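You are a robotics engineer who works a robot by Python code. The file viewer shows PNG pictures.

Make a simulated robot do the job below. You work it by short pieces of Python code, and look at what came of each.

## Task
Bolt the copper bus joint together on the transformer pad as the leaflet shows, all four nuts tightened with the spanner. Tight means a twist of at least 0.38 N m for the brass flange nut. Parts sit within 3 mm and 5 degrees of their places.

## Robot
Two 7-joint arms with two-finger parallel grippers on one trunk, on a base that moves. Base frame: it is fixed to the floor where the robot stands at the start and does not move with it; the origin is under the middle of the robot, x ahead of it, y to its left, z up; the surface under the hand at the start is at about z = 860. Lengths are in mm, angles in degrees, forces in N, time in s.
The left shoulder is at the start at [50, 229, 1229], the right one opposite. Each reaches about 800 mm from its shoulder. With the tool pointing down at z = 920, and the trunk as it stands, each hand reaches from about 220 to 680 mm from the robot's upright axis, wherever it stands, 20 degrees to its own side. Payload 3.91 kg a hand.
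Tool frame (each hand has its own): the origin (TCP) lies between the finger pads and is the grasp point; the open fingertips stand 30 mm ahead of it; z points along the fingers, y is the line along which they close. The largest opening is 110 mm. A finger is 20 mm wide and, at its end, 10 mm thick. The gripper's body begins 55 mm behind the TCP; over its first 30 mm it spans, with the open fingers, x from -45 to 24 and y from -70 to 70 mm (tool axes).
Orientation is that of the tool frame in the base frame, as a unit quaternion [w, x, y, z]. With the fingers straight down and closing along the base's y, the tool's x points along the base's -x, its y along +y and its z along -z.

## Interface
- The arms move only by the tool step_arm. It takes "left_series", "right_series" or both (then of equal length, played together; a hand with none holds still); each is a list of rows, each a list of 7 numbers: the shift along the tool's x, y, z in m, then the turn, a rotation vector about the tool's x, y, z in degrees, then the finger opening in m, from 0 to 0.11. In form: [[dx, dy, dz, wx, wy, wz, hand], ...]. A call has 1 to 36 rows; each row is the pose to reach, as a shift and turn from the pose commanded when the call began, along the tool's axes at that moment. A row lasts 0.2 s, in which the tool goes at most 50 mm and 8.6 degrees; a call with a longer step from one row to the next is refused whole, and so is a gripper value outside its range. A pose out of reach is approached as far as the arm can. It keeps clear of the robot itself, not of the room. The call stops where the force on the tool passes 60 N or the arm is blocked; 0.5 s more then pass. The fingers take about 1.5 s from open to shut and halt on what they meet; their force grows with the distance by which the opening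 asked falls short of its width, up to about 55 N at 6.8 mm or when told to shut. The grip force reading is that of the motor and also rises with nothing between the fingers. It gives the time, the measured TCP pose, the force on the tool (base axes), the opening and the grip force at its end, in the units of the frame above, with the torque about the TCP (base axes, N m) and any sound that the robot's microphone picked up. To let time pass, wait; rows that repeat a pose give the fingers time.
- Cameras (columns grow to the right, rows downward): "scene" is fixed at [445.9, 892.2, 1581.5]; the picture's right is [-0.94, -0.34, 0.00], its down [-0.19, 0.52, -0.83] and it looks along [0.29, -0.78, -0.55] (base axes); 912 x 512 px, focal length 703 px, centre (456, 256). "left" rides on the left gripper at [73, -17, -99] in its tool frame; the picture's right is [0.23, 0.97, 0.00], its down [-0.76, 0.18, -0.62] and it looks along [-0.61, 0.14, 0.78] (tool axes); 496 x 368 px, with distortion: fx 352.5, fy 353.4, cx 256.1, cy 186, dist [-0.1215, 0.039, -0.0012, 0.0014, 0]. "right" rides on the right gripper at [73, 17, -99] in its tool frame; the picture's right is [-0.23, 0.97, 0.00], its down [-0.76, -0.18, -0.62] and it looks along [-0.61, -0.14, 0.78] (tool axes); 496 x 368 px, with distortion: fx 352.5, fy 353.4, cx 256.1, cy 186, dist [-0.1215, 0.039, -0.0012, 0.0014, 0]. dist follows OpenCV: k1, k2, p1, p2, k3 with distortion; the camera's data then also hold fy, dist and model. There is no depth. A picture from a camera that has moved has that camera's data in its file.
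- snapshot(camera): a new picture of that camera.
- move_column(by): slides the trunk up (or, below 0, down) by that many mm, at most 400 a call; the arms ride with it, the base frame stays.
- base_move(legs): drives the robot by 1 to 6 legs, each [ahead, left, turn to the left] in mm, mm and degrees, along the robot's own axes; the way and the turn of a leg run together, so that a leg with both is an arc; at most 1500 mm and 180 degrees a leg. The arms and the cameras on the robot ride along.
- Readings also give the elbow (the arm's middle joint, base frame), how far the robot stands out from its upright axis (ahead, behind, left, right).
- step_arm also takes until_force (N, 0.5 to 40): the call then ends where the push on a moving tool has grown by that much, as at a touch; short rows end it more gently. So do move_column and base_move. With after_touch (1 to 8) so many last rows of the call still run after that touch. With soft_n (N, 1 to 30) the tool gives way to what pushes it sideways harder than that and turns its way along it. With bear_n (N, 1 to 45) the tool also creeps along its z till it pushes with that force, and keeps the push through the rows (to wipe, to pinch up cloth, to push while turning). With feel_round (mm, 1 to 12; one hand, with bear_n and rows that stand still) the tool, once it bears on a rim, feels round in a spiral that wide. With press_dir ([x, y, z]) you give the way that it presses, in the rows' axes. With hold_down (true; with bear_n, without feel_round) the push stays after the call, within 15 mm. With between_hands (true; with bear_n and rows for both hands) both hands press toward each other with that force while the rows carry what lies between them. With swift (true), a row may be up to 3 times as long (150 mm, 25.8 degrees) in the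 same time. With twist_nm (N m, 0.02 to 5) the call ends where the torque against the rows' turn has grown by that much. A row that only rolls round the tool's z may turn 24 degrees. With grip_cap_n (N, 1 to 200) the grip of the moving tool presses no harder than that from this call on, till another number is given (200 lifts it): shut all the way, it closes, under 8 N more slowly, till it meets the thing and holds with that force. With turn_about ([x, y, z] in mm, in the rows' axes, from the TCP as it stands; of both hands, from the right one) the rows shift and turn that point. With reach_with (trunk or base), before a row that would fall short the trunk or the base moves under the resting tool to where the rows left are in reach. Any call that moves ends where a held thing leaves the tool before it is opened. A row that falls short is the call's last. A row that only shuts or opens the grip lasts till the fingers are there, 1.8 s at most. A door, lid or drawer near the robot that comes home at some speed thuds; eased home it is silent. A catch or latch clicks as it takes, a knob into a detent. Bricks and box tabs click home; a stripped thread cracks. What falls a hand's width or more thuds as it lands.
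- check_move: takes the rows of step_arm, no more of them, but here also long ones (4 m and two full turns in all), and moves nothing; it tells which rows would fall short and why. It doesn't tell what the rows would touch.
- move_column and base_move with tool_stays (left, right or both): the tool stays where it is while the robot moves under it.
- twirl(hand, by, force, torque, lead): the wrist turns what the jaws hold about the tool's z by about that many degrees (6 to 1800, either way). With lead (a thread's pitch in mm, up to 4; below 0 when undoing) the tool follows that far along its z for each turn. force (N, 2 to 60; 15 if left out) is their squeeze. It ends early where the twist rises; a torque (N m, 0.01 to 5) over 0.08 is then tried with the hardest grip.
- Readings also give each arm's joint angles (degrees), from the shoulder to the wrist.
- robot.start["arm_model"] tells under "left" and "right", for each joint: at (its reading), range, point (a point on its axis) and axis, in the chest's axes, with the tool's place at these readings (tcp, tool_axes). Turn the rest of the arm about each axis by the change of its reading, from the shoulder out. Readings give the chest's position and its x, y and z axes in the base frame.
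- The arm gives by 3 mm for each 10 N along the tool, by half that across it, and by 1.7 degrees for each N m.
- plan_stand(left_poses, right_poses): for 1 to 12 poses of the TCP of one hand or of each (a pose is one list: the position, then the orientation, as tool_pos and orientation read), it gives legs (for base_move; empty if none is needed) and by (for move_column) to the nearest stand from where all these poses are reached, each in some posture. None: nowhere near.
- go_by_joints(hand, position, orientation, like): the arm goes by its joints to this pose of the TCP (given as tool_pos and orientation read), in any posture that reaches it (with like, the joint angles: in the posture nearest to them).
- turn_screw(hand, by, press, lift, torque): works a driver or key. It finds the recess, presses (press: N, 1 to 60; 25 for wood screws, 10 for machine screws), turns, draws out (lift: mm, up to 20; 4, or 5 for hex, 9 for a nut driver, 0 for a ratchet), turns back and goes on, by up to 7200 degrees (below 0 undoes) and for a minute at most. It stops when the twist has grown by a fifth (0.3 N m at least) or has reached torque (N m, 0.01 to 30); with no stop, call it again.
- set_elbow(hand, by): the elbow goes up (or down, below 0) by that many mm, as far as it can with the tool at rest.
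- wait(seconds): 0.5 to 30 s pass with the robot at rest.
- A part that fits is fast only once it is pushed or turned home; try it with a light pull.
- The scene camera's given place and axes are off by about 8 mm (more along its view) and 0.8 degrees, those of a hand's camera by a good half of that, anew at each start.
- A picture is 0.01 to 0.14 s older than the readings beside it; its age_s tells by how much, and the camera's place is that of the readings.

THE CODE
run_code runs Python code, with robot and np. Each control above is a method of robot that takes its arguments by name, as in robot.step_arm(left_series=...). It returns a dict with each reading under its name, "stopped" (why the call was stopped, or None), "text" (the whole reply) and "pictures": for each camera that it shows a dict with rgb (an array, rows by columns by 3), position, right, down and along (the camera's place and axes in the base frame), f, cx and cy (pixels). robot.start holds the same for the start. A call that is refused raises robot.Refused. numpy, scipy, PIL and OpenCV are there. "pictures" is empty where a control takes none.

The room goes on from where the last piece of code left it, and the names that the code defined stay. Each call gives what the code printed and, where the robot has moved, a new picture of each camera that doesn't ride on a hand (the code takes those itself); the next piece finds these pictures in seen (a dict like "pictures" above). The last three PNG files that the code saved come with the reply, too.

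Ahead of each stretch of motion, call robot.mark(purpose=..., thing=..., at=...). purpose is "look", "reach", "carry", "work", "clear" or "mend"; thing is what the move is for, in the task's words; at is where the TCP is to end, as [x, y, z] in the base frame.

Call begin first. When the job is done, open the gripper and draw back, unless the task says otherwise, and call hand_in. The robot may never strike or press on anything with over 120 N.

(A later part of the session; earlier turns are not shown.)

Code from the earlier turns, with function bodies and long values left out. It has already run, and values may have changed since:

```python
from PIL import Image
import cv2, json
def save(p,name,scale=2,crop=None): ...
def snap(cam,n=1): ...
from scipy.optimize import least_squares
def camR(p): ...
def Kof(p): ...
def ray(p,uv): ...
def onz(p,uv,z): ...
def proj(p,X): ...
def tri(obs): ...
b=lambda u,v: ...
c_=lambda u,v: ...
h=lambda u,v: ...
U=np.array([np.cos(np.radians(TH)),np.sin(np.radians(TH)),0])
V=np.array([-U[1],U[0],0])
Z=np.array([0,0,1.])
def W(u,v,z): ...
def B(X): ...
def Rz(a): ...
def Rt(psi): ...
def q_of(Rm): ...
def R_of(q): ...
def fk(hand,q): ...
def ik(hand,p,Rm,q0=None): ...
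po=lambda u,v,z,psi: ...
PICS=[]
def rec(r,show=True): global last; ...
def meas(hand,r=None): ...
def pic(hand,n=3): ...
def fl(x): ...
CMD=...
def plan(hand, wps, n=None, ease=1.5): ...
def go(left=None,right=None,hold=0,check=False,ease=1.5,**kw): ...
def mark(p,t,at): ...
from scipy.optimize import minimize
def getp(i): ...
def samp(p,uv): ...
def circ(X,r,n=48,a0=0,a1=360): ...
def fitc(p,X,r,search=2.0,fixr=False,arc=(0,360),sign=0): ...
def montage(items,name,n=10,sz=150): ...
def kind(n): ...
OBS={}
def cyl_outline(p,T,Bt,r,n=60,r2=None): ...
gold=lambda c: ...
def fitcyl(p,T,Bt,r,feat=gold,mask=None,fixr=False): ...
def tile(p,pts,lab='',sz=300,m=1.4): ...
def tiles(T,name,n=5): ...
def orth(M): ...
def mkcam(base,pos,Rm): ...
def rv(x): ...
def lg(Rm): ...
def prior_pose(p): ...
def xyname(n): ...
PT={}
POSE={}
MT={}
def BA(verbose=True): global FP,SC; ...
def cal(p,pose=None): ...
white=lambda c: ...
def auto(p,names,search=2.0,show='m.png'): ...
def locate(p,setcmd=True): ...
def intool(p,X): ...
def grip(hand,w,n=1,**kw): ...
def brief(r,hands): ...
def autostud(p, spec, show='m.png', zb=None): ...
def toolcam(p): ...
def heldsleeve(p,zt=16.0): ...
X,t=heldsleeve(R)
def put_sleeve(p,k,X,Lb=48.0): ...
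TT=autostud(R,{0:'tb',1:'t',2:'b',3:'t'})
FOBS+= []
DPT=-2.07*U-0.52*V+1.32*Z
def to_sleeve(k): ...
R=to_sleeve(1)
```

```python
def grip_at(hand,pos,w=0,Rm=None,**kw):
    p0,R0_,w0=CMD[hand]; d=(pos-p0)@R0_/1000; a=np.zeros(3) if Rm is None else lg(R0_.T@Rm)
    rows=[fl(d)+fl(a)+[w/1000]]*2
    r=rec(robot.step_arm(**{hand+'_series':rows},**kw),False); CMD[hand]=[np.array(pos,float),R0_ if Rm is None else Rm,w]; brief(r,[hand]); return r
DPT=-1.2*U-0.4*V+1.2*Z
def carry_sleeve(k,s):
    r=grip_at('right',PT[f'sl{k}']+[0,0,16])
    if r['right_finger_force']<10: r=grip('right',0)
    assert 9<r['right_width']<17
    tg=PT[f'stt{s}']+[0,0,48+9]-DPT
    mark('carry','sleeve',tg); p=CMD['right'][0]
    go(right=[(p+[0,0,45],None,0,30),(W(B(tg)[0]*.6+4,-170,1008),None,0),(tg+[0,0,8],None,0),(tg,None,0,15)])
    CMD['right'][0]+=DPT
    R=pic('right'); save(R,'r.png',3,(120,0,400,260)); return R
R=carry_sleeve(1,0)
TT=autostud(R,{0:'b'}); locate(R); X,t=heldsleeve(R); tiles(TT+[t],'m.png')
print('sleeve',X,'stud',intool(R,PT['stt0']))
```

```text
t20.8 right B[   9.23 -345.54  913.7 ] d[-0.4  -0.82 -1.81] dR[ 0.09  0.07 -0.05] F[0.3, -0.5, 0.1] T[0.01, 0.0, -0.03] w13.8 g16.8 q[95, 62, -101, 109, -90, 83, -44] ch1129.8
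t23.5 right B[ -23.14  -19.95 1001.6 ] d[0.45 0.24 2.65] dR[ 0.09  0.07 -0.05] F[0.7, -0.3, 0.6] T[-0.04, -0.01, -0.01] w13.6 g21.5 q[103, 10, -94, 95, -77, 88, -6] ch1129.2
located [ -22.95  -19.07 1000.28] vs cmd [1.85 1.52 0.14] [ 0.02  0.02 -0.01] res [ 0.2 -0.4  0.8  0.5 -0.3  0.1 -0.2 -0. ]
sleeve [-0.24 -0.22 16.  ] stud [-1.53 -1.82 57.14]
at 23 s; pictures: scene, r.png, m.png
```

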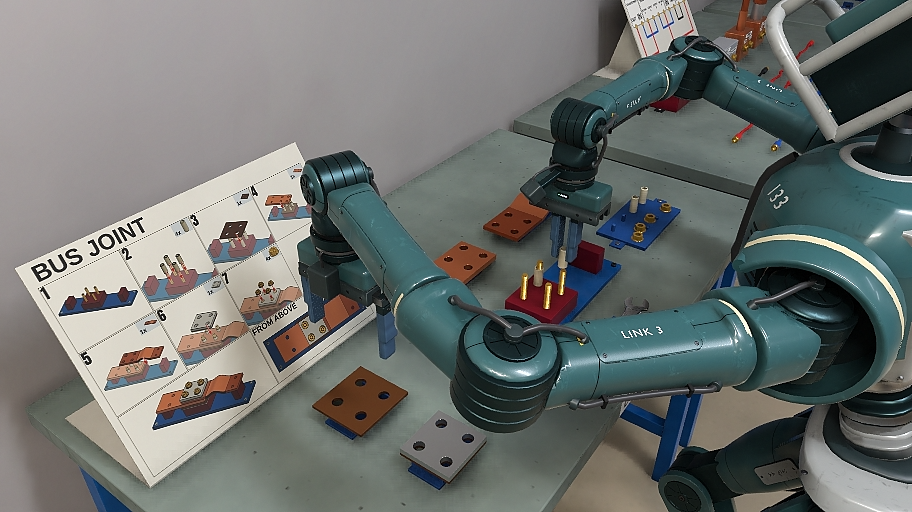

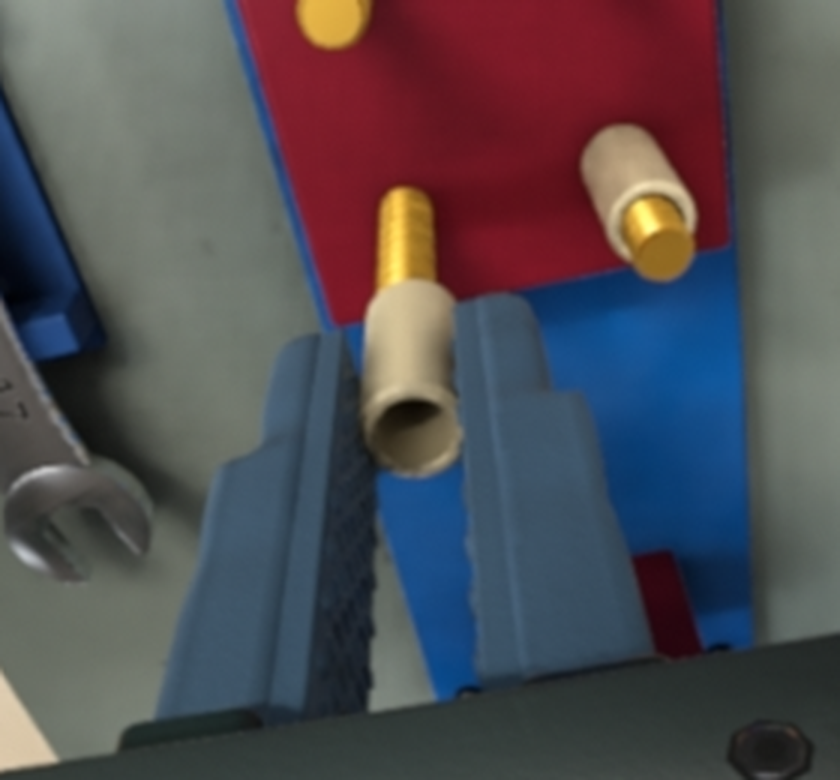

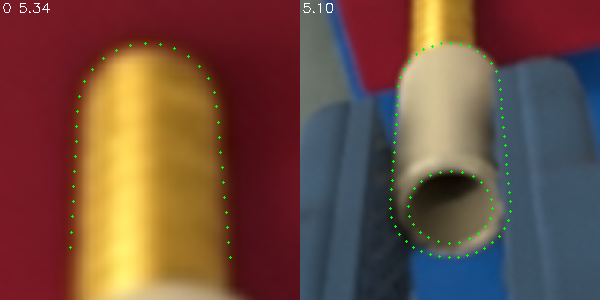

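```python
gold2=lambda c:np.clip((c[...,1]-c[...,2])/(c[...,1]+c[...,2]+10),0.1,0.4)*200
def studtop(p,k,zb=931,search=1.5):
    c=cal(p); T0=PT[f'stt{k}']; dz=[0,0,zb-T0[2]]
    def sc(x,d):
        T=T0+[x[0],x[1],0]; q,nn=cyl_outline(c,T,T+dz,5.05+x[2],100); a,b_=proj(c,T),proj(c,T+dz)
        ok=((q-a)@(b_-a)/np.sum((b_-a)**2)<0.9)&(q[:,1]>2)
        return -np.sum(ok*(gold2(samp(c,q-d*nn))-gold2(samp(c,q+d*nn))))/ok.sum()+5*x[2]**2
    x=np.zeros(3)
    for d in (2.5,0.8): x=minimize(sc,x,args=(d,),method='Nelder-Mead',options=dict(xatol=.01,fatol=1e-3,initial_simplex=np.r_[[x],x+0.4*np.eye(3)])).x
    T=T0+[x[0],x[1],0]; OBS[p['id'],f'stt{k}']=proj(c,T)
    return tile(c,cyl_outline(c,T,T+dz,5.05+x[2])[0],f'top{k} {5.05+x[2]:.2f}',300)
t=studtop(R,1); locate(R); print(intool(R,PT['stt0'])); tiles([t],'m.png')
assert np.abs(intool(R,PT['stt0'])[:2]-[-1.53,-1.82]).max()<0.4
r=put_sleeve(R,0,X)
R=pic('right'); save(R,'r.png',3,(120,0,400,260))
```

```text
located [ -23.08  -19.66 1000.61] vs cmd [1.71 0.93 0.46] [ 0.02  0.   -0.04] res [ 0.1 -2.7  0.   2.   0.3 -0.4  0.3  0.2 -0.4 -0.3]
[-0.95 -1.7  57.46]
Traceback (most recent call last):
  File "code20", line 14, in <module>
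    assert np.abs(intool(R,PT['stt0'])[:2]-[-1.53,-1.82]).max()<0.4
           ^^^^^^^^^^^^^^^^^^^^^^^^^^^^^^^^^^^^^^^^^^^^^^^^^^^^^^^^
AssertionError
at 23 s; pictures: m.png
```

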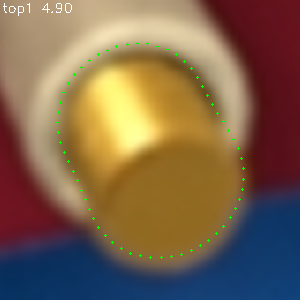

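```python
def studtop(p,k,zb=931):
    c=cal(p); T0=PT[f'stt{k}']; dz=[0,0,zb-T0[2]]
    def sc(x,d):
        T=T0+[x[0],x[1],0]; q,nn=cyl_outline(c,T,T+dz,5.05+x[2],100); a,b_=proj(c,T),proj(c,T+dz)
        ok=((q-a)@(b_-a)/np.sum((b_-a)**2)<0.5)&(q[:,1]>2)
        if d>2: g=gold2(samp(c,q-d*nn))-gold2(samp(c,q+d*nn))
        else: g=5*np.sqrt(np.linalg.norm(samp(c,q-d*nn)-samp(c,q+d*nn),axis=1))
        return -np.sum(ok*g)/ok.sum()+20*x[2]**2
    x=np.zeros(3)
    for d in (2.5,0.7): x=minimize(sc,x,args=(d,),method='Nelder-Mead',options=dict(xatol=.01,fatol=1e-3,initial_simplex=np.r_[[x],x+0.3*np.eye(3)])).x
    T=T0+[x[0],x[1],0]; OBS[p['id'],f'stt{k}']=proj(c,T)
    return tile(c,cyl_outline(c,T,T+dz,5.05+x[2])[0],f'top{k} {5.05+x[2]:.2f}',300)
TT=[studtop(R,1),studtop(R,2)]; locate(R); print(intool(R,PT['stt0'])); tiles(TT,'m.png')
```

```text
located [ -23.14  -19.59 1000.2 ] vs cmd [1.65 1.   0.06] [0.03 0.01 0.01] res [ 0.4 -2.   0.2 -0.2 -0.3  1.4  0.2 -0.3 -0.4  0.3 -0.3  0.2]
[-1.03 -1.63 57.06]
at 23 s; pictures: m.png
```

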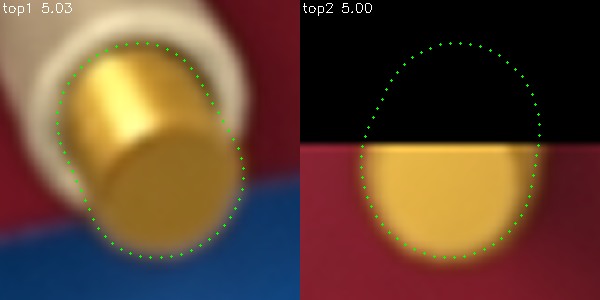

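```python
r=put_sleeve(R,0,X)
R=pic('right'); save(R,'r0.png',3,(120,0,400,260))
assert not r['stopped'] and r['right_force'][2]<9
DPT=-0.4*U+0.6*Z
R=to_sleeve(2)
auto(R,['sl2','nut2']); locate(R); print(intool(R,PT['sl2']))
```

```text
t26.7 right B[-25.3 -21.5 946.5] d[-0.75 -1.12 -0.7 ] dR[ 0.09  0.07 -0.05] F[0.5, -0.9, 3.5] T[0.01, 0.01, 0.02] w13.6 g20.5 q[98, 10, -98, 97, -82, 83, -4] ch1129.3
t27.3 right B[-24.93 -21.71 946.1 ] d[-0.38 -1.33 -1.1 ] dR[ 0.09  0.07 -0.05] F[0.0, -0.4, -0.5] T[-0.02, -0.03, 0.02] w25.5 g0.1 q[98, 10, -98, 97, -83, 83, -4] ch1129.2
   >> None {'left_mean force': [0.16, 0.12, 0.06], 'right_mean force': [-0.23, -0.62, 1.18]}
t30.6 right B[   8.38 -390.99  915.4 ] d[-0.64 -0.48 -0.71] dR[0.09 0.07 0.11] F[-0.2, 0.0, -1.2] T[-0.03, -0.02, 0.0] w25.5 g0.1 q[97, 68, -103, 107, -89, 83, -51] ch1127.9
located [   8.26 -390.24  914.71] vs cmd [-1.16  0.27 -0.8 ] [0.02 0.06 0.08] res [ 0.1 -0.6  0.   0.5  0.9  0.3 -0.8 -0.   0.1  0.2]
[-0.28  1.17 15.2 ]
at 31 s; pictures: scene, r0.png, r.png, m.png
```

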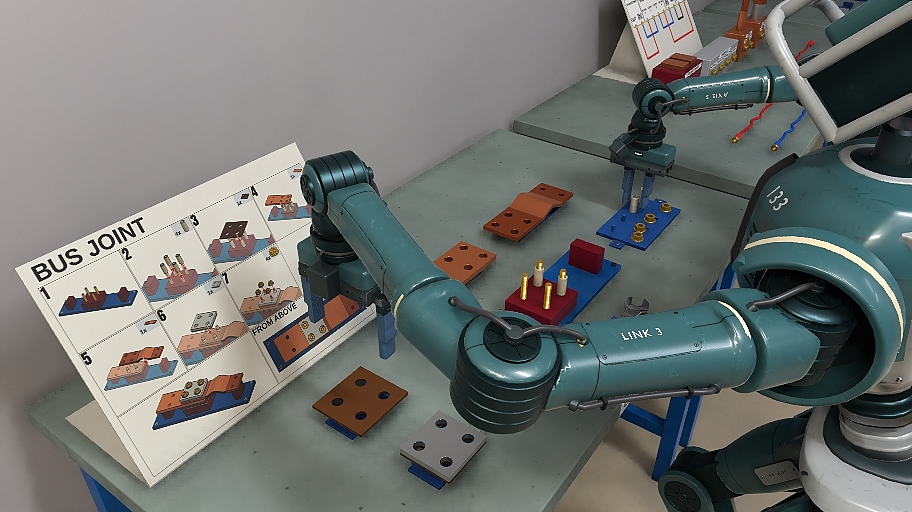

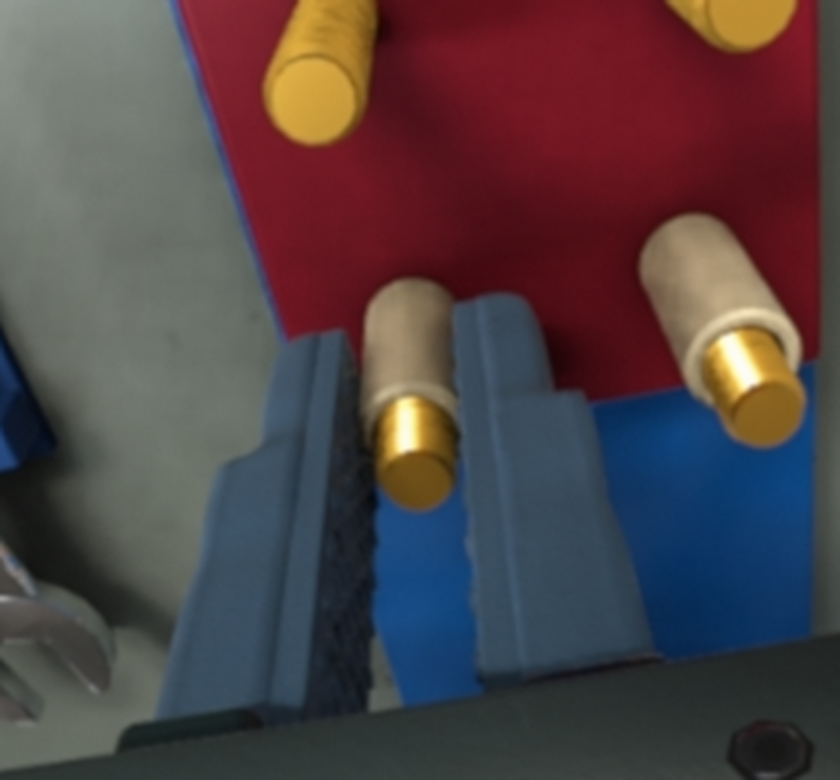

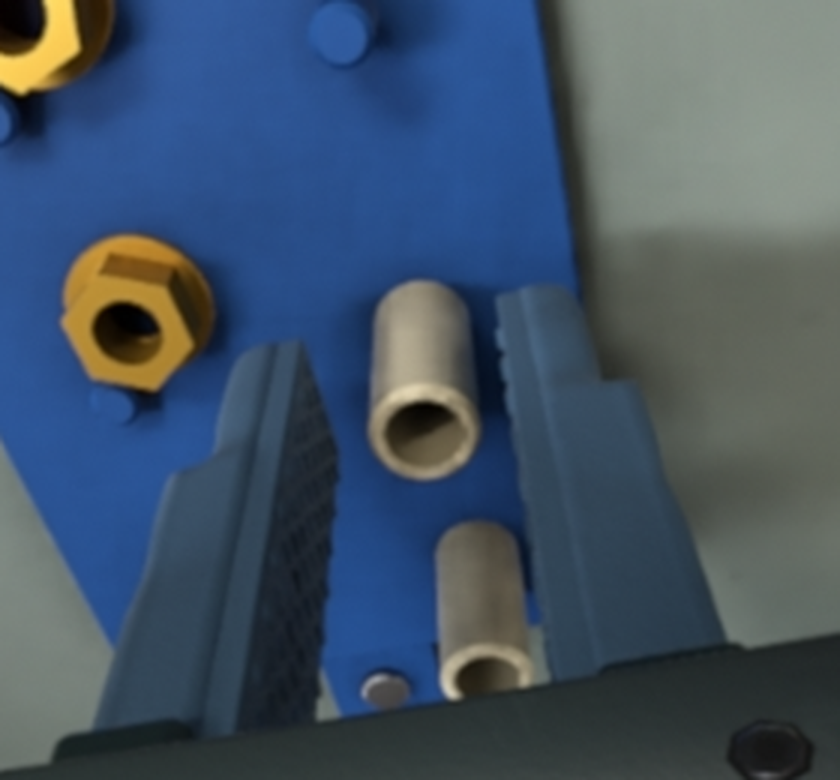

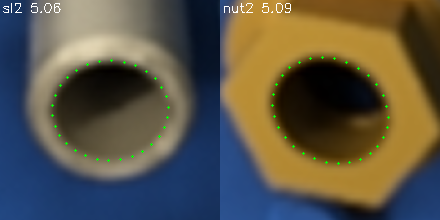

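```python
DPT=0.3*U+0.5*V+1.2*Z
R=carry_sleeve(2,3)
TT=autostud(R,{2:'tb',3:'b'}); locate(R); X,t=heldsleeve(R); tiles(TT+[t],'m.png')
print('sleeve',X,'stud',intool(R,PT['stt3']))
```

```text
t31.4 right B[   9.13 -391.09  915.7 ] d[-0.28 -0.58  0.19] dR[ 0.09  0.07 -0.05] F[-0.1, -0.1, -0.6] T[0.01, 0.01, -0.01] w13.9 g20.1 q[97, 67, -103, 106, -89, 84, -52] ch1127.9
t34.4 right B[ 18.11  23.42 999.  ] d[ 0.84 -1.07  0.05] dR[ 0.09  0.07 -0.05] F[0.1, 0.2, -0.7] T[0.01, 0.06, -0.02] w13.4 g21.5 q[102, 0, -94, 78, -78, 89, -13] ch1129.2
located [ 18.08  23.03 998.82] vs cmd [ 0.51 -1.96 -1.33] [ 0.03  0.01 -0.02] res [-0.8  1.3  0.4  0.2  0.7 -1.3  0.1 -0.5  0.9  0.  -0.1  0.2]
sleeve [ 0.64  0.   16.  ] stud [ 1.93 -0.49 55.67]
at 34 s; pictures: scene, r.png, m.png
```

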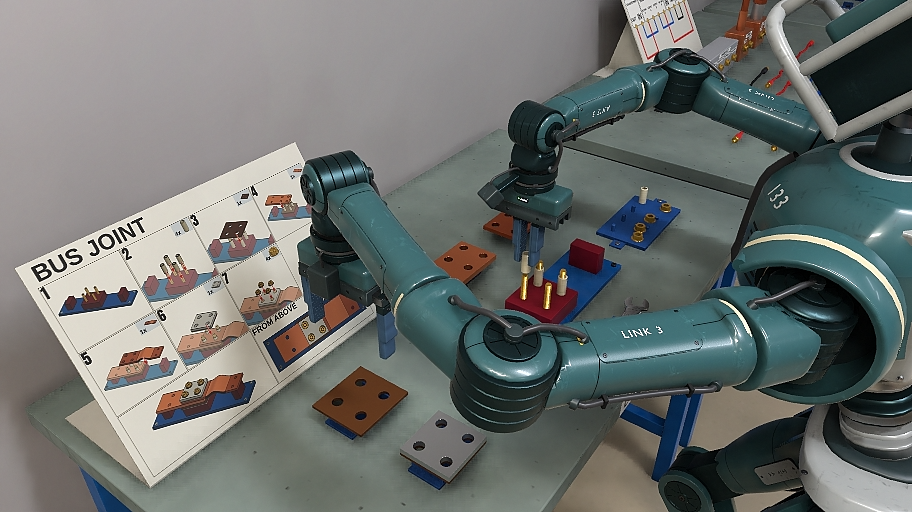

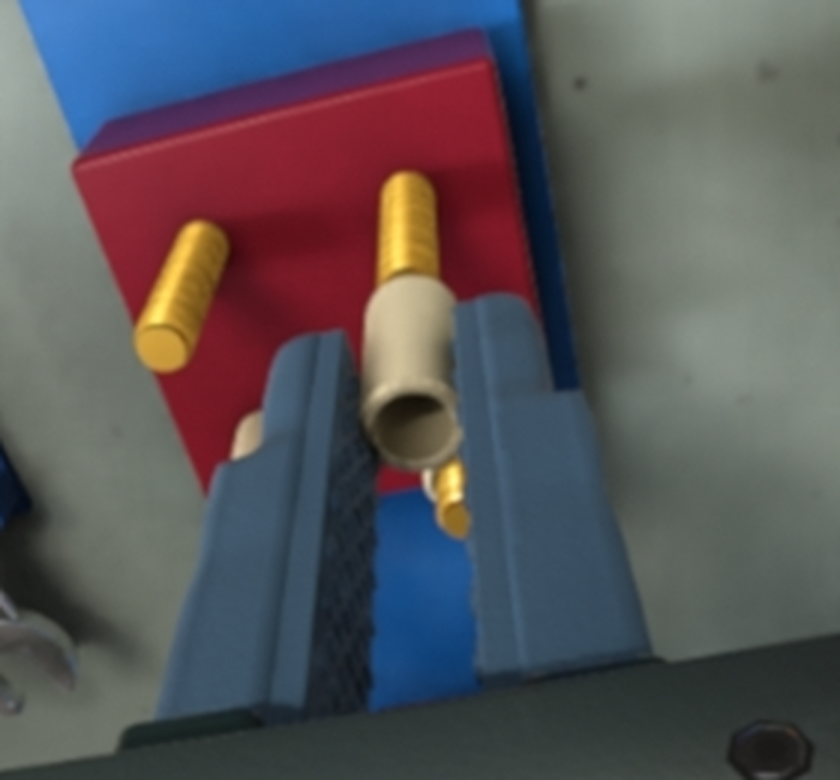

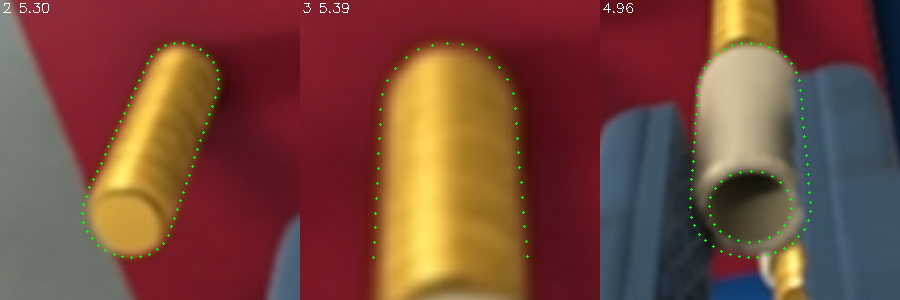

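```python
r=put_sleeve(R,3,[0.45,-0.1],48.4)
R=pic('right'); save(R,'r0.png',3,(120,0,400,260))
assert not r['stopped'] and r['right_force'][2]<9
DPT=0.6*U+1.2*Z
R=to_sleeve(3)
auto(R,['sl3','nut2','nut3']); locate(R); print(intool(R,PT['sl3']))
```

```text
t37.6 right B[ 16.49  23.27 949.1 ] d[-1.2  -1.25  1.5 ] dR[ 0.09  0.07 -0.05] F[1.1, 0.0, 0.5] T[0.01, -0.02, -0.01] w13.4 g21.5 q[97, 0, -97, 79, -82, 84, -12] ch1129.2
t39.0 right B[ 16.82  25.03 946.5 ] d[-0.86  0.51 -1.1 ] dR[ 0.09  0.07 -0.05] F[-0.1, -0.2, 0.4] T[0.01, -0.01, 0.01] w25.8 g0.0 q[97, 0, -97, 79, -82, 84, -12] ch1129.2
   >> None {'left_mean force': [0.24, 0.31, -0.06], 'right_mean force': [0.23, -0.12, 0.2]}
t42.6 right B[   9.31 -433.96  915.9 ] d[-0.3   2.43 -0.81] dR[0.02 0.16 0.11] F[-0.9, -0.5, 0.3] T[-0.02, -0.03, -0.03] w25.8 g0.0 q[96, 72, -102, 103, -89, 84, -59] ch1129.5
located [   9.58 -434.76  915.7 ] vs cmd [0.57 1.63 0.19] [-0.03  0.1   0.04] res [-0.7 -0.2  0.5 -0.4  0.2  0.9 -0.4 -0.4 -0.2 -0.4  0.  -0.1]
[-1.61 -0.55 16.19]
at 43 s; pictures: scene, r0.png, r.png, m.png
```

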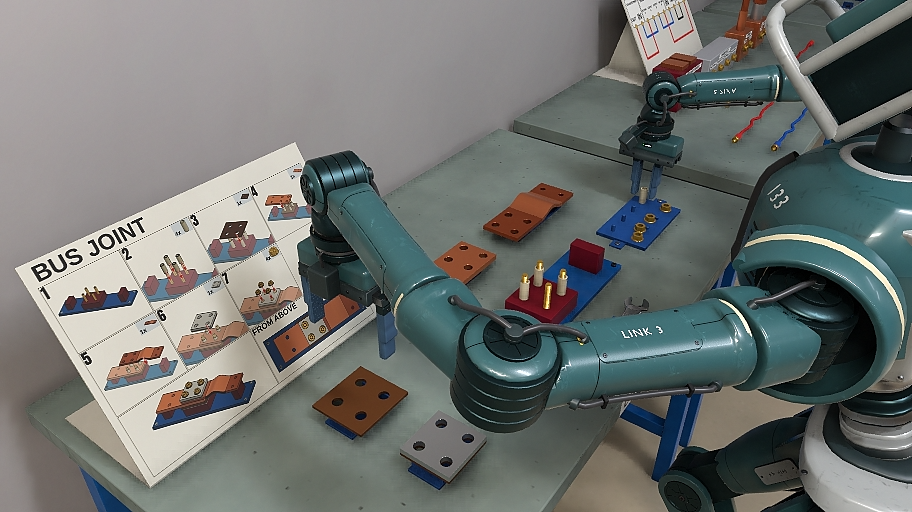

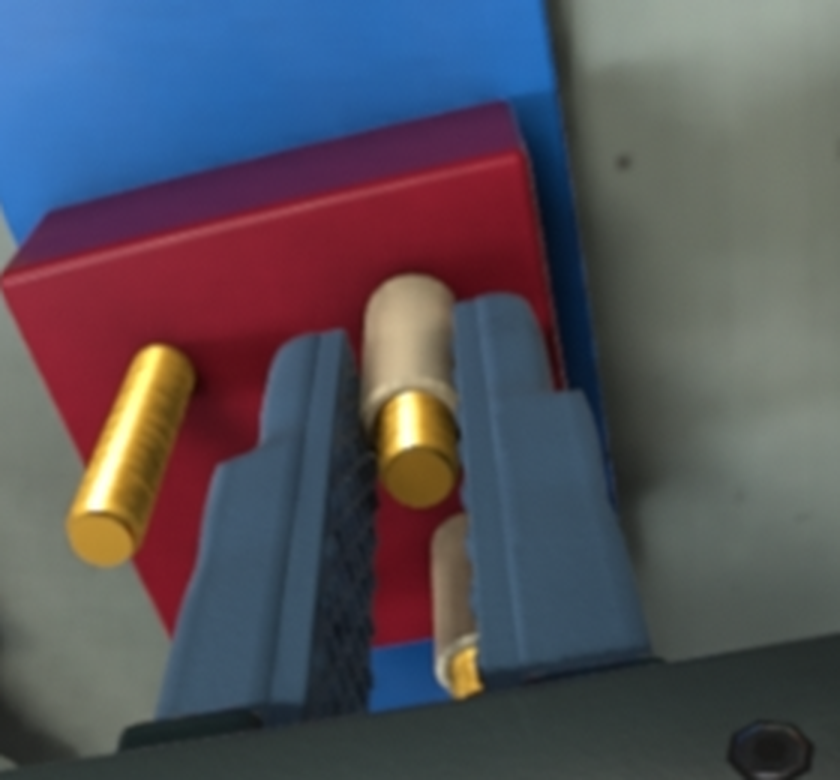

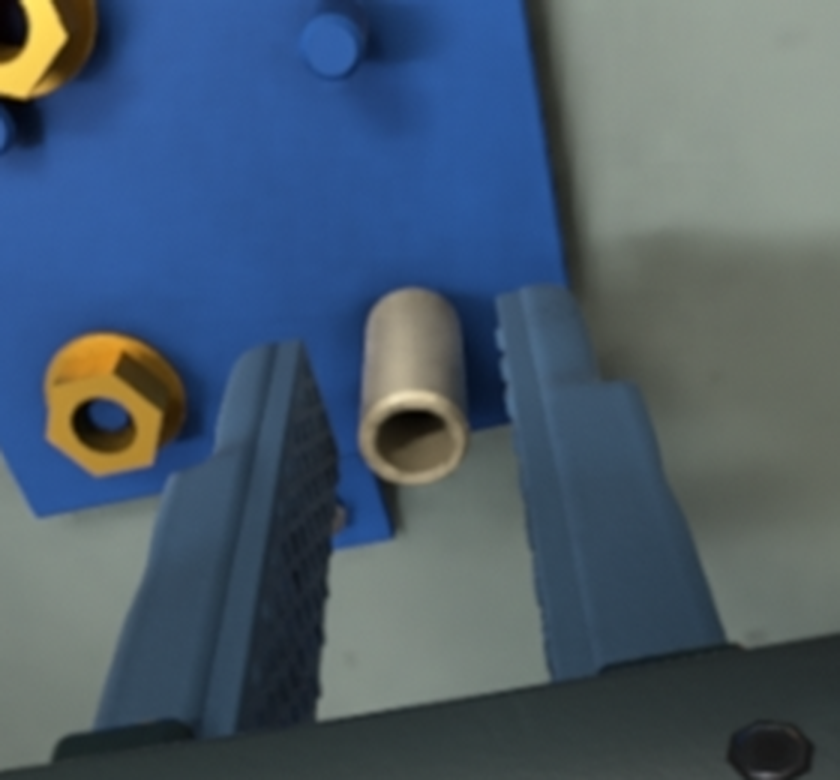

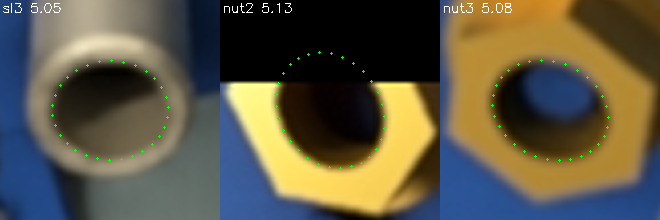

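```python
DPT=0.3*U-0.5*V+0.6*Z
R=carry_sleeve(3,2)
TT=autostud(R,{2:'b'})+[studtop(R,3)]; locate(R); X,t=heldsleeve(R); tiles(TT+[t],'m.png')
print('sleeve',X,'stud',intool(R,PT['stt2']))
```

```text
t43.5 right B[   9.29 -437.19  916.2 ] d[ 0.28 -0.8   0.69] dR[0.02 0.16 0.11] F[-0.3, -0.6, 0.1] T[-0.02, 0.01, 0.02] w14.1 g20.5 q[96, 72, -102, 102, -89, 84, -60] ch1129.5
t46.8 right B[ -25.38   23.58 1001.6 ] d[-0.53 -1.88  2.05] dR[0.   0.   0.11] F[0.2, -0.6, -0.9] T[0.0, -0.03, -0.02] w13.6 g22.1 q[103, 2, -93, 88, -77, 88, -5] ch1130.9
located [ -24.1    24.31 1001.34] vs cmd [ 0.45 -0.65  1.2 ] [ 0.03 -0.06  0.09] res [-0.4 -0.4  0.3  0.2  0.1  0.5  0.   0.2  0.  -0. ]
sleeve [ 0.04 -0.02 16.  ] stud [ 0.6 -0.5 58.2]
at 47 s; pictures: scene, r.png, m.png
```

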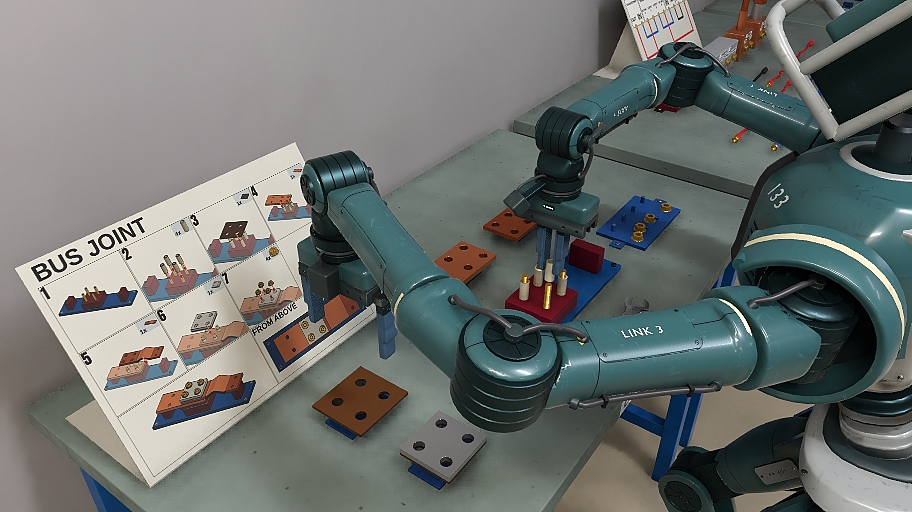

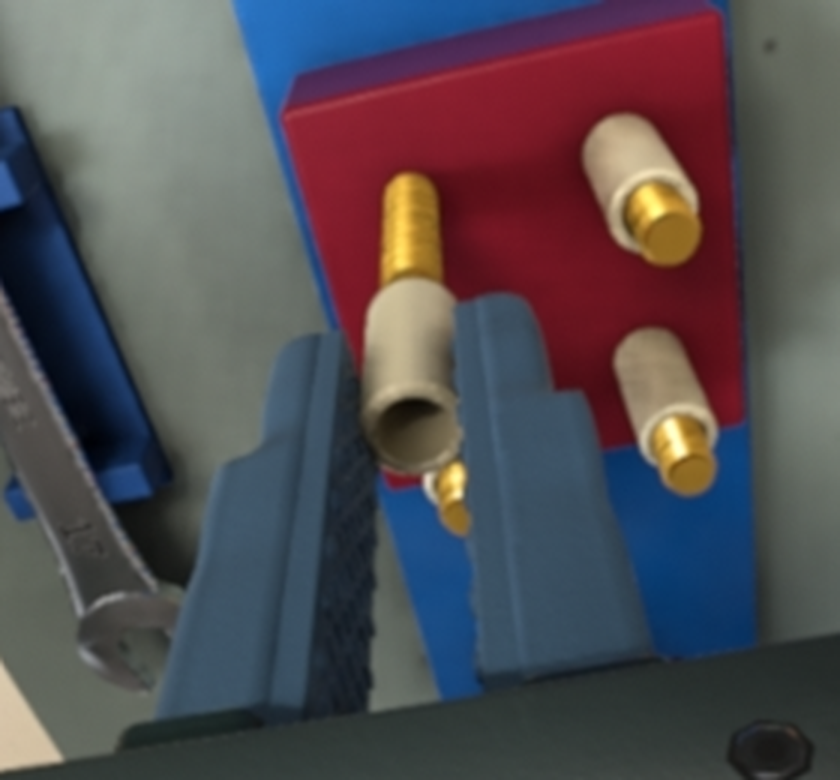

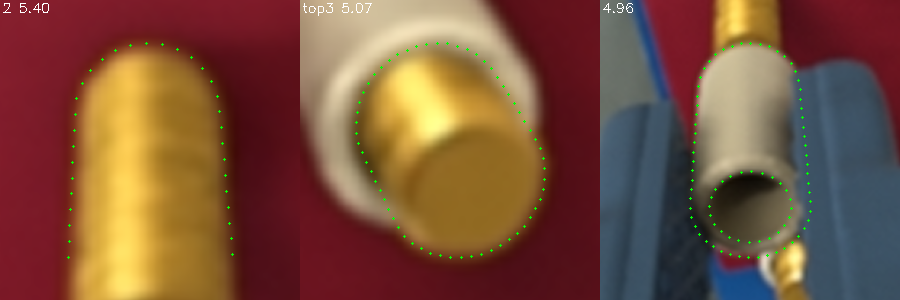

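```python
studtop(R,1); locate(R)
r=put_sleeve(R,2,[0,-0.1],48.2)
R=pic('right'); save(R,'r0.png',3,(120,0,400,260))
assert not r['stopped'] and r['right_force'][2]<9
p=CMD['right'][0].copy()
mark('clear','sleeve',p+[0,0,50]); grip('right',26)
cen=lambda k:np.mean([PT[f'{k}{i}'] for i in range(4)],0)
def yawof(P):  # bench-relative yaw of a 4-hole pattern
    P=B(np.array(P))[:,:2]; P=P-P.mean(0); N=np.array([[-21,-23],[21,-23],[-21,23],[21,23]])
    return np.degrees(np.arctan2(np.sum(N[:,0]*P[:,1]-N[:,1]*P[:,0]),np.sum(N*P)))
for k in('stt','bn','br','lk','st'): print(k,B(cen(k)),yawof([PT[f'{k}{i}'] for i in range(4)]))
g=cen('bn')+[0,0,18]
CMD['left'][0]=POSE[6][0].copy()
mark('reach','insulating plate (left hand); flexible link (right hand)',g)
go(right=[(p+[0,0,52],None,26,35),(W(150,-310,1010),None,105)],left=[(g+[0,0,35],None,110,30),(g,None,110,18)])
L=pic('left'); R=pic('right'); save(L,'l.png'); save(R,'r.png')
```

```text
located [ -24.17   24.3  1001.25] vs cmd [ 0.39 -0.66  1.1 ] [ 0.03 -0.06  0.08] res [-0.2 -0.3  0.6  0.2 -0.6 -0.1 -0.   0.5 -0.1  0.2 -0.  -0.2]
t49.9 right B[-25.09  24.39 949.  ] d[-0.59 -0.53  1.6 ] dR[0.   0.   0.11] F[0.3, -0.2, 3.2] T[-0.04, 0.02, -0.02] w13.6 g21.7 q[99, 1, -98, 89, -81, 82, -4] ch1128.8
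t50.5 right B[-25.69  25.05 945.7 ] d[-1.2   0.13 -1.7 ] dR[0.   0.   0.11] F[0.8, -0.2, 0.6] T[0.02, 0.0, -0.01] w25.6 g0.1 q[99, 1, -98, 89, -81, 82, -4] ch1128.6
   >> None {'left_mean force': [0.29, -0.08, -0.29], 'right_mean force': [-0.34, -0.23, 1.24]}
stt [ -3.66   2.11 943.15] -0.3193999770725735
bn [ 88.72 331.66 882.6 ] -0.15714649216045704
br [166.56 -29.02 887.78] -0.4321368977202892
lk [ 165.58 -178.82  885.99] -0.09051620780828472
st [-51.53 332.1  889.65] -0.18843703816307406
t53.4 left B[ 86.85 333.24 900.6 ] d[-1.88  1.58 -0.  ] dR[-0.07  0.09 -0.05] F[0.6, 0.4, 0.2] T[-0.01, -0.01, 0.04] w109.9 g0.0 q[84, 59, -88, 82, -93, 86, -67] ch1129.9
t53.4 right B[ 150.65 -310.2  1009.8 ] d[ 0.65 -0.2  -0.2 ] dR[0.11 0.23 0.11] F[-0.3, 1.1, 0.7] T[-0.03, -0.04, 0.01] w105.4 g0.1 q[101, 36, -97, 67, -81, 94, -59] ch1129.9
at 53 s; pictures: scene, r0.png, l.png, r.png
```

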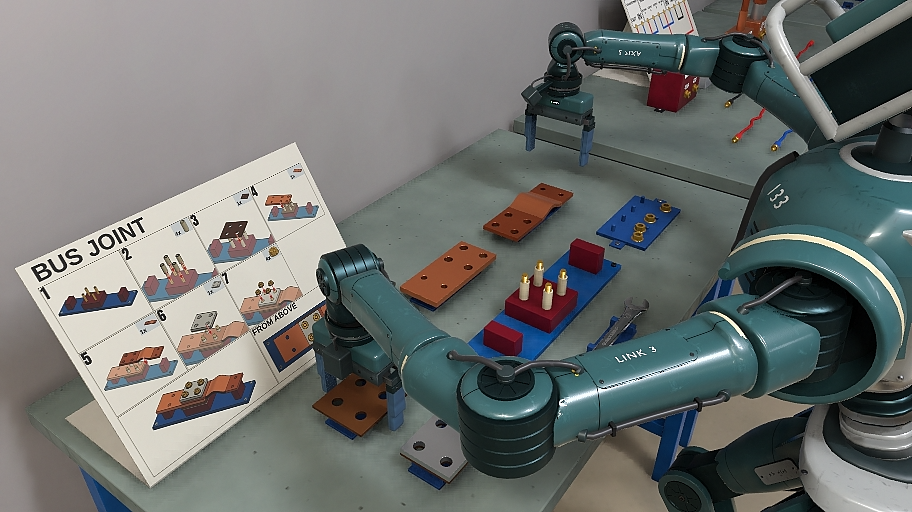

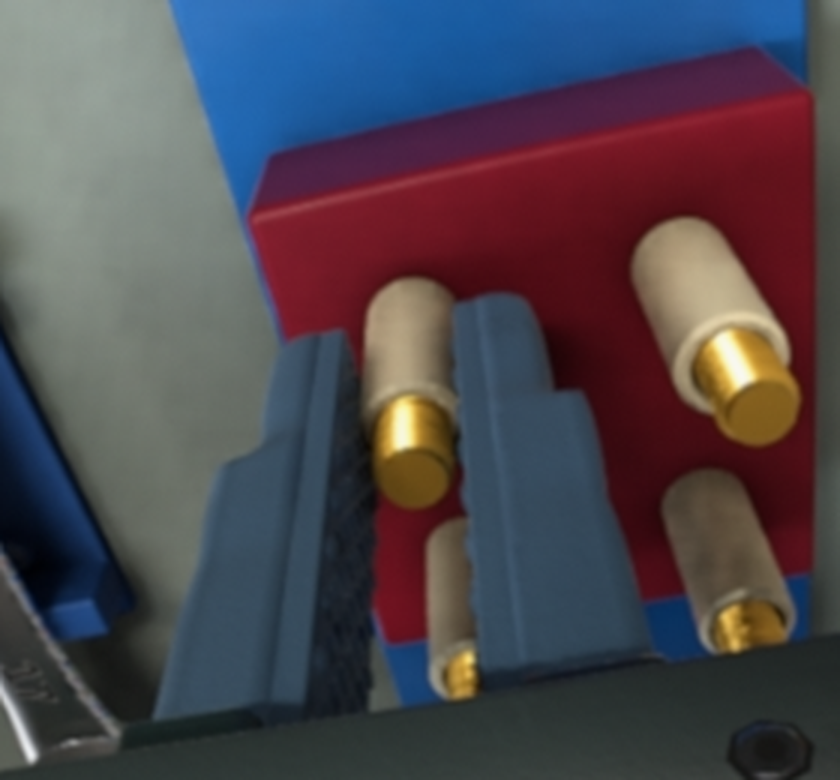

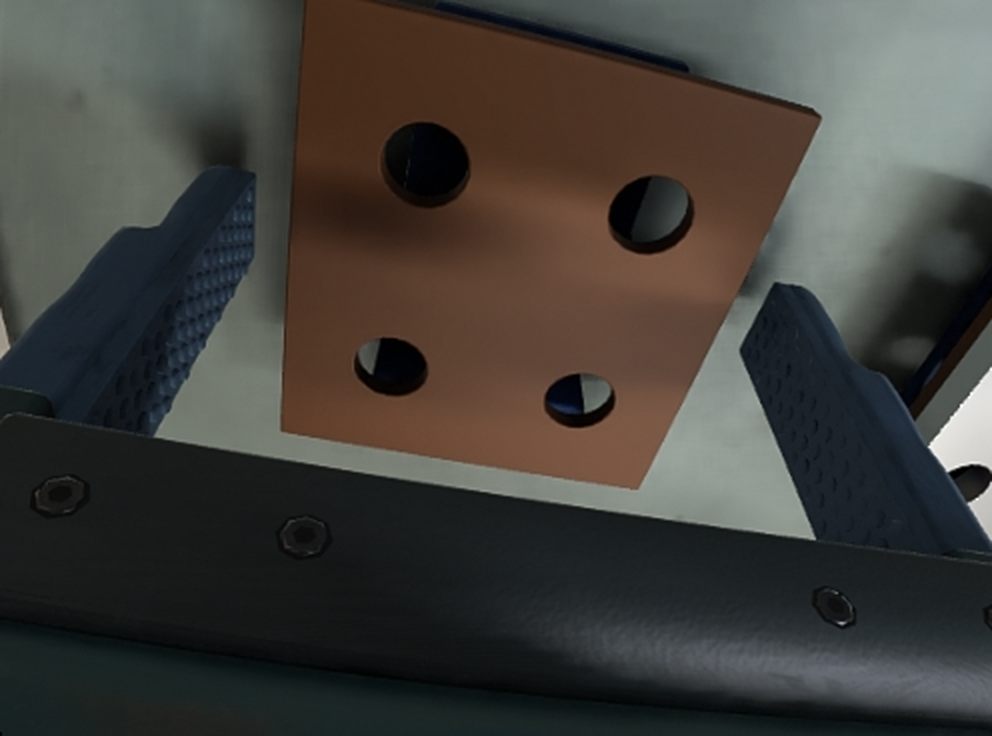

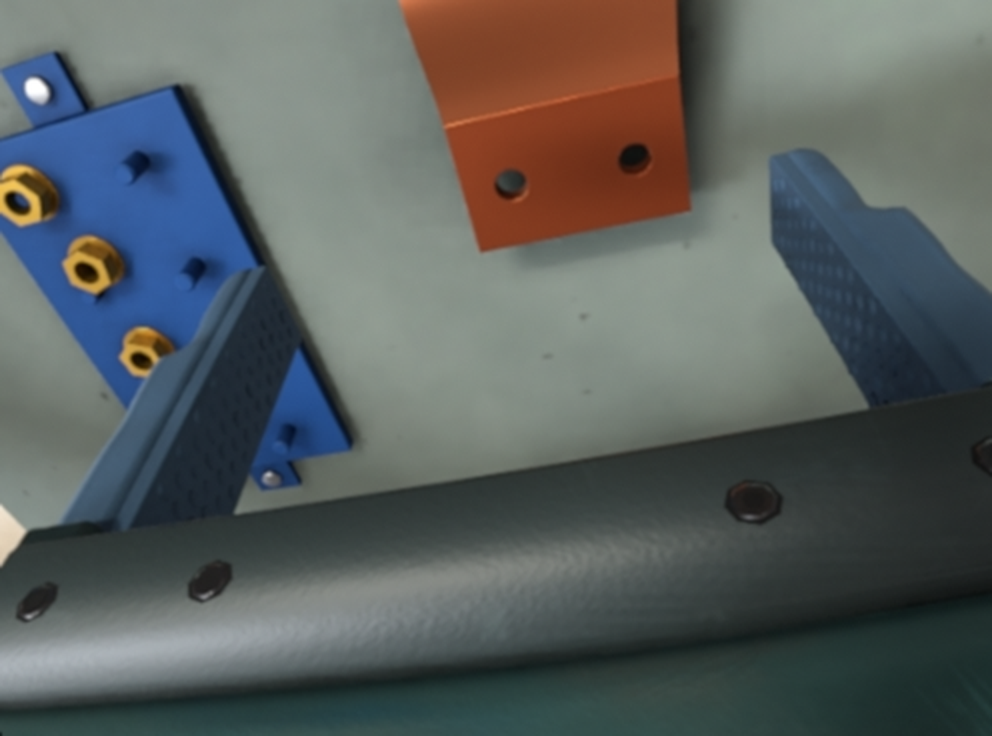

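```python
auto(L,['bn0','bn1','bn2','bn3'],2.5,'m2.png'); auto(R,['ls0','ls1','nut0','nut1','nut2','tr0'],show=None)
BA(); locate(L); locate(R); RLINK=R
print(intool(L,cen('bn')))
assert np.abs(intool(L,cen('bn'))-[0,0,18]).max()<3
r=grip_at('left',cen('bn')+[0,0,18],0,Rt(90-0.15),grip_cap_n=40)
if r['left_finger_force']<15: r=grip('left',0)
assert 80<r['left_width']<92
tg=cen('stt')+[0,0,21+8]; p=CMD['left'][0]
mark('carry','insulating plate',tg)
go(left=[(p+[0,0,40],None,0,30),(W(30,130,990),None,0),(tg+[0,0,12],Rt(90-0.3),0),(tg,None,0,15)])
L=pic('left'); save(L,'l.png')
```

```text
0 rms 0.40 [('stt2', [0.5, -1.0])] [-0.1   0.23 -0.21  0.03  0.02  0.01]
1 rms 0.17 [] [ 0.34 -0.41 -0.14 -0.01 -0.04 -0.03]
2 rms 0.10 [] [-0.17  0.55  0.2   0.03 -0.01 -0.01]
3 rms 0.09 [] [-0.74 -0.02  0.14 -0.02  0.04 -0.04]
4 rms 0.21 [] [-0.2  -0.33 -0.27 -0.03  0.01 -0.02]
5 rms 0.07 [] [ 0.25  0.44  0.09  0.04 -0.03  0.03]
6 rms 0.05 [] [-0.2   0.52  0.46  0.02  0.01  0.  ]
7 rms 0.10 [] [ 0.62 -0.37 -0.47 -0.02  0.   -0.01]
8 rms 0.11 [] [-0.42  0.36  0.17  0.01  0.01  0.01]
9 rms 0.31 [] [ 0.82 -0.22  0.38 -0.   -0.03  0.01]
10 rms 0.22 [] [-0.31 -0.16 -0.02 -0.   -0.02 -0.01]
11 rms 0.06 [] [-0.37 -0.34 -0.22 -0.01 -0.    0.01]
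12 rms 0.37 [] [ 0.15 -0.1  -0.22  0.02 -0.02  0.01]
14 rms 0.04 [] [ 0.62  0.31 -0.26  0.    0.    0.  ]
15 rms 0.32 [] [-0.01 -0.27  0.42  0.   -0.01  0.01]
17 rms 0.04 [] [-0.1  -0.13  0.12 -0.01  0.   -0.  ]
18 rms 0.16 [] [-0.1   0.28 -0.14  0.01 -0.   -0.01]
20 rms 0.04 [] [ 0.1  -0.47 -0.41 -0.01  0.    0.01]
21 rms 0.08 [] [-0.07  0.23  0.46  0.02  0.03 -0.  ]
-1 rms 0.16 [] 
fingers [ 0.03  0.16 -0.21 -0.19 -0.03 -0.01 -0.3  -0.13  0.19  0.57  0.04 -0.35  0.   -0.32 -0.18  1.13  0.01  0.06 -0.09 -0.42]
L [ 0.17 -2.03 -1.55 -0.27  0.   -0.13] [0.36 0.32 0.78 0.1  0.1  0.07]
R [-2.24 -1.38 -2.93 -0.15 -0.02  0.1 ] [0.31 0.24 0.78 0.07 0.07 0.07]
S [ 5.84 -8.91 -8.52  0.04  0.48 -0.24] fing [-0.43  0.47  0.16]
located [ 87.03 331.84 900.93] vs cmd [-1.69  0.18  0.33] [-0.03  0.12 -0.05] res [ 0.1  0.1 -0.2  0.2  0.2 -0.2 -0.1 -0.3  0.2 -0.8 -0.7 -0.2  0.   0.1]
located [ 150.94 -309.3  1009.41] vs cmd [ 0.94  0.7  -0.59] [0.13 0.25 0.09] res [ 0.4  0.1 -0.2 -0.1 -0.6 -0.1 -0.2 -0.2  0.6  0.4  0.   0.  -0.1  0.4  0.8  0.2  0.4 -0. ]
[ 0.05 -1.59 17.68]
t54.3 left B[ 88.42 331.71 901.2 ] d[-0.16 -0.06 -0.05] dR[-0.05  0.25  0.17] F[0.1, -0.9, 0.0] T[0.01, 0.03, 0.01] w87.6 g12.2 q[84, 59, -88, 82, -93, 86, -67] ch1129.9
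t55.0 left B[ 88.33 331.68 901.2 ] d[-0.26 -0.09 -0.05] dR[-0.05  0.25  0.17] F[-0.2, -0.2, 1.1] T[0.01, 0.01, -0.02] w86.9 g32.5 q[84, 59, -88, 82, -93, 87, -67] ch1129.9
   >> None {'left_mean force': [0.49, -0.06, 0.13], 'right_mean force': [-0.09, 0.08, 0.25]}
t57.7 left B[ -2.33   2.35 973.2 ] d[1.37 0.13 0.88] dR[-0.05  0.25  0.32] F[0.4, 0.5, -0.3] T[-0.02, 0.01, 0.02] w86.9 g32.7 q[92, 26, -87, 104, -87, 94, -12] ch1129.8
at 58 s; pictures: scene, m2.png, l.png
```

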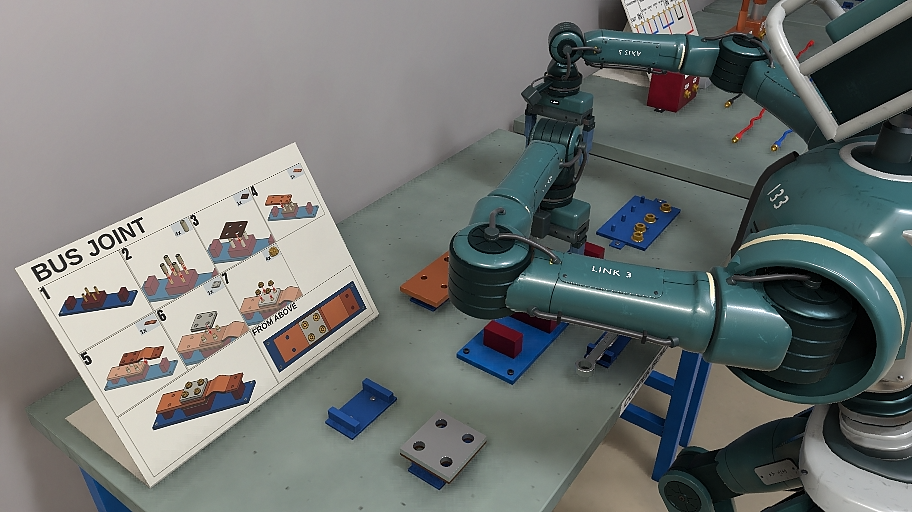

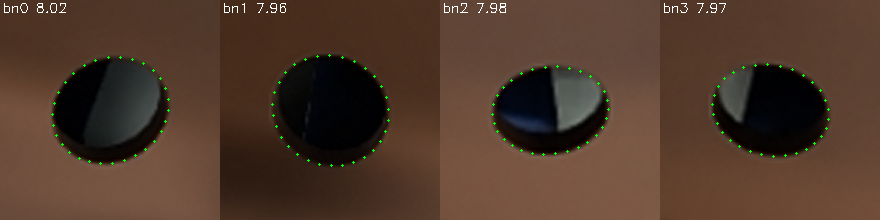

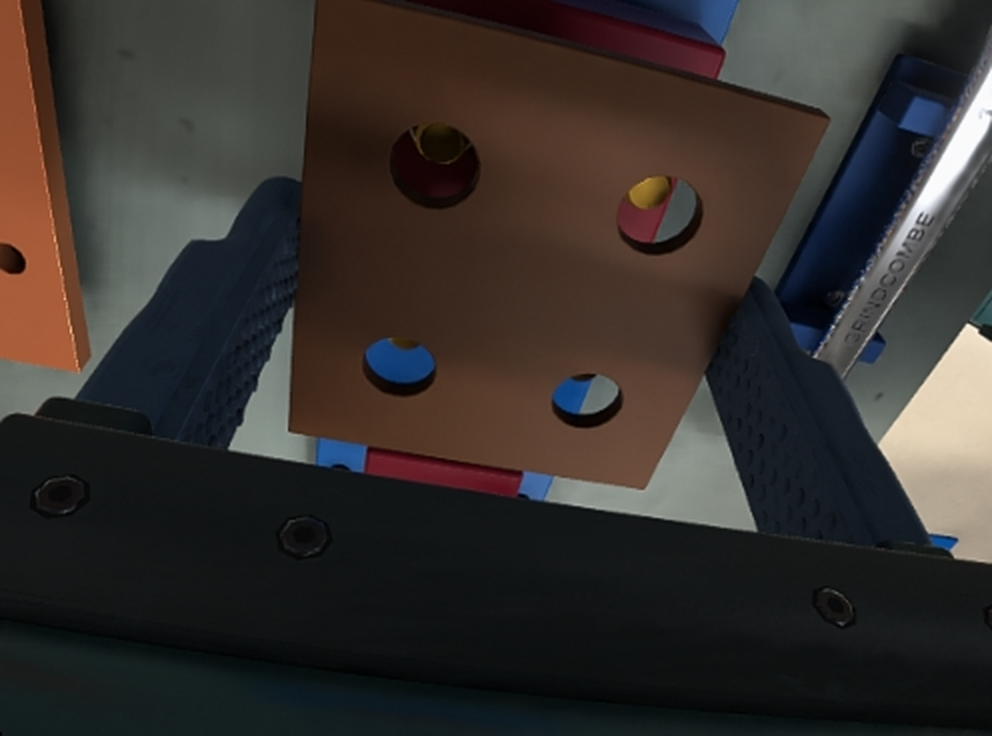

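```python
TT=[]
for i,k in [(10,3),(10,0),(9,2),(9,0),(15,2),(4,2),(4,3),(4,1)]:
    c=cal(PICS[i]); X0=PT[f'stt{k}']; X,rr,s=fitc(c,X0+[0,0,.6],4.3,0.6); v=ray(c,proj(c,X)); tt=((X0-c['position'])[:2]@v[:2])/(v[:2]@v[:2])
    print(i,k,round(rr,2),c['position']+tt*v-X0); TT.append(tile(c,proj(c,circ(X,rr,24)),f'{i} {k}',200,1.8))
tiles(TT,'m2.png',8)
FL=np.array([1,-1,-1.])
NPAT=np.array([[-21,-23,0],[21,-23,0],[-21,23,0],[21,23,0.]])
def heldplate(p,c0,ks,extra=[],r=7.95,sign=0,ztol=1.0):
    # pattern pose in the tool frame; c0: guess of the pattern's centre (top face), tool axes
    c=toolcam(p); A=Rt(90 if p['hand']=='left' else -90).T@np.array([U,V,Z]).T
    loc=[(NPAT[k],r) for k in ks]+extra; uv=[];pts=[]
    for N,rr in loc:
        X,r2,s=fitc(c,(c0+A@N)*FL,rr,2.0,sign=sign); uv.append(proj(c,X)); pts.append(proj(c,circ(X,r2,40)))
    def res(x): return np.r_[np.concatenate([(proj(c,(c0+x[:3]+rv(x[3:])@A@N)*FL)-q)/0.2 for (N,rr),q in zip(loc,uv)]),x[:3]/[2,1,ztol],x[3:]/[1,2,1]]
    s=least_squares(res,np.zeros(6)); print('plate in tool',c0+s.x[:3],s.x[3:],'res',s.fun[:-6].round(1))
    return c0+s.x[:3],rv(s.x[3:])@A,np.concatenate(pts)
def overlay(p,sets,name,scale=3,crop=None):
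    crop=crop or (0,0,p['rgb'].shape[1],p['rgb'].shape[0])
    im=np.array(Image.fromarray(p['rgb']).crop(crop).resize((int((crop[2]-crop[0])*scale),int((crop[3]-crop[1])*scale)),Image.BICUBIC))
    im=(255*(im/255.)**0.75).astype(np.uint8)
    for pts,col in zip(sets,[(0,255,0),(255,0,255),(0,255,255),(255,255,0)]*5):
        for q in (np.array(pts).reshape(-1,2)+.5-crop[:2])*scale-.5:
            if np.all(np.abs(q)<1e4): cv2.circle(im,(int(round(q[0])),int(round(q[1]))),1,col,-1)
    Image.fromarray(im).save(name)
hc,hR,pts=heldplate(L,np.array([0,0,18.]),range(4))
c=cal(L); print(B(prior_pose(L)[0]))
overlay(L,[pts,np.concatenate([proj(c,circ(PT[f'stt{k}']+[0,0,.6],4.3,24)) for k in range(4)])],'m.png',7,(170,45,370,230))
```

```text
10 3 4.25 [-0.17  0.19  2.38]
10 0 4.21 [-0.    0.    0.42]
9 2 4.11 [ 0.03 -0.22  1.37]
9 0 4.22 [ 0.05 -0.07  1.27]
15 2 4.23 [ 0.03 -0.04  0.74]
4 2 4.51 [-0.06 -0.12  0.51]
4 3 4.36 [0.08 0.17 0.47]
4 1 4.51 [-0.16 -0.2   0.39]
plate in tool [ 0.12  0.12 17.98] [ 0.09 -0.12  0.06] res [-0.1  0.4 -0.1 -0.4  0.  -0.3  0.2  0.3]
[ -2.64   1.8  973.06]
at 58 s; pictures: m2.png, m.png
```

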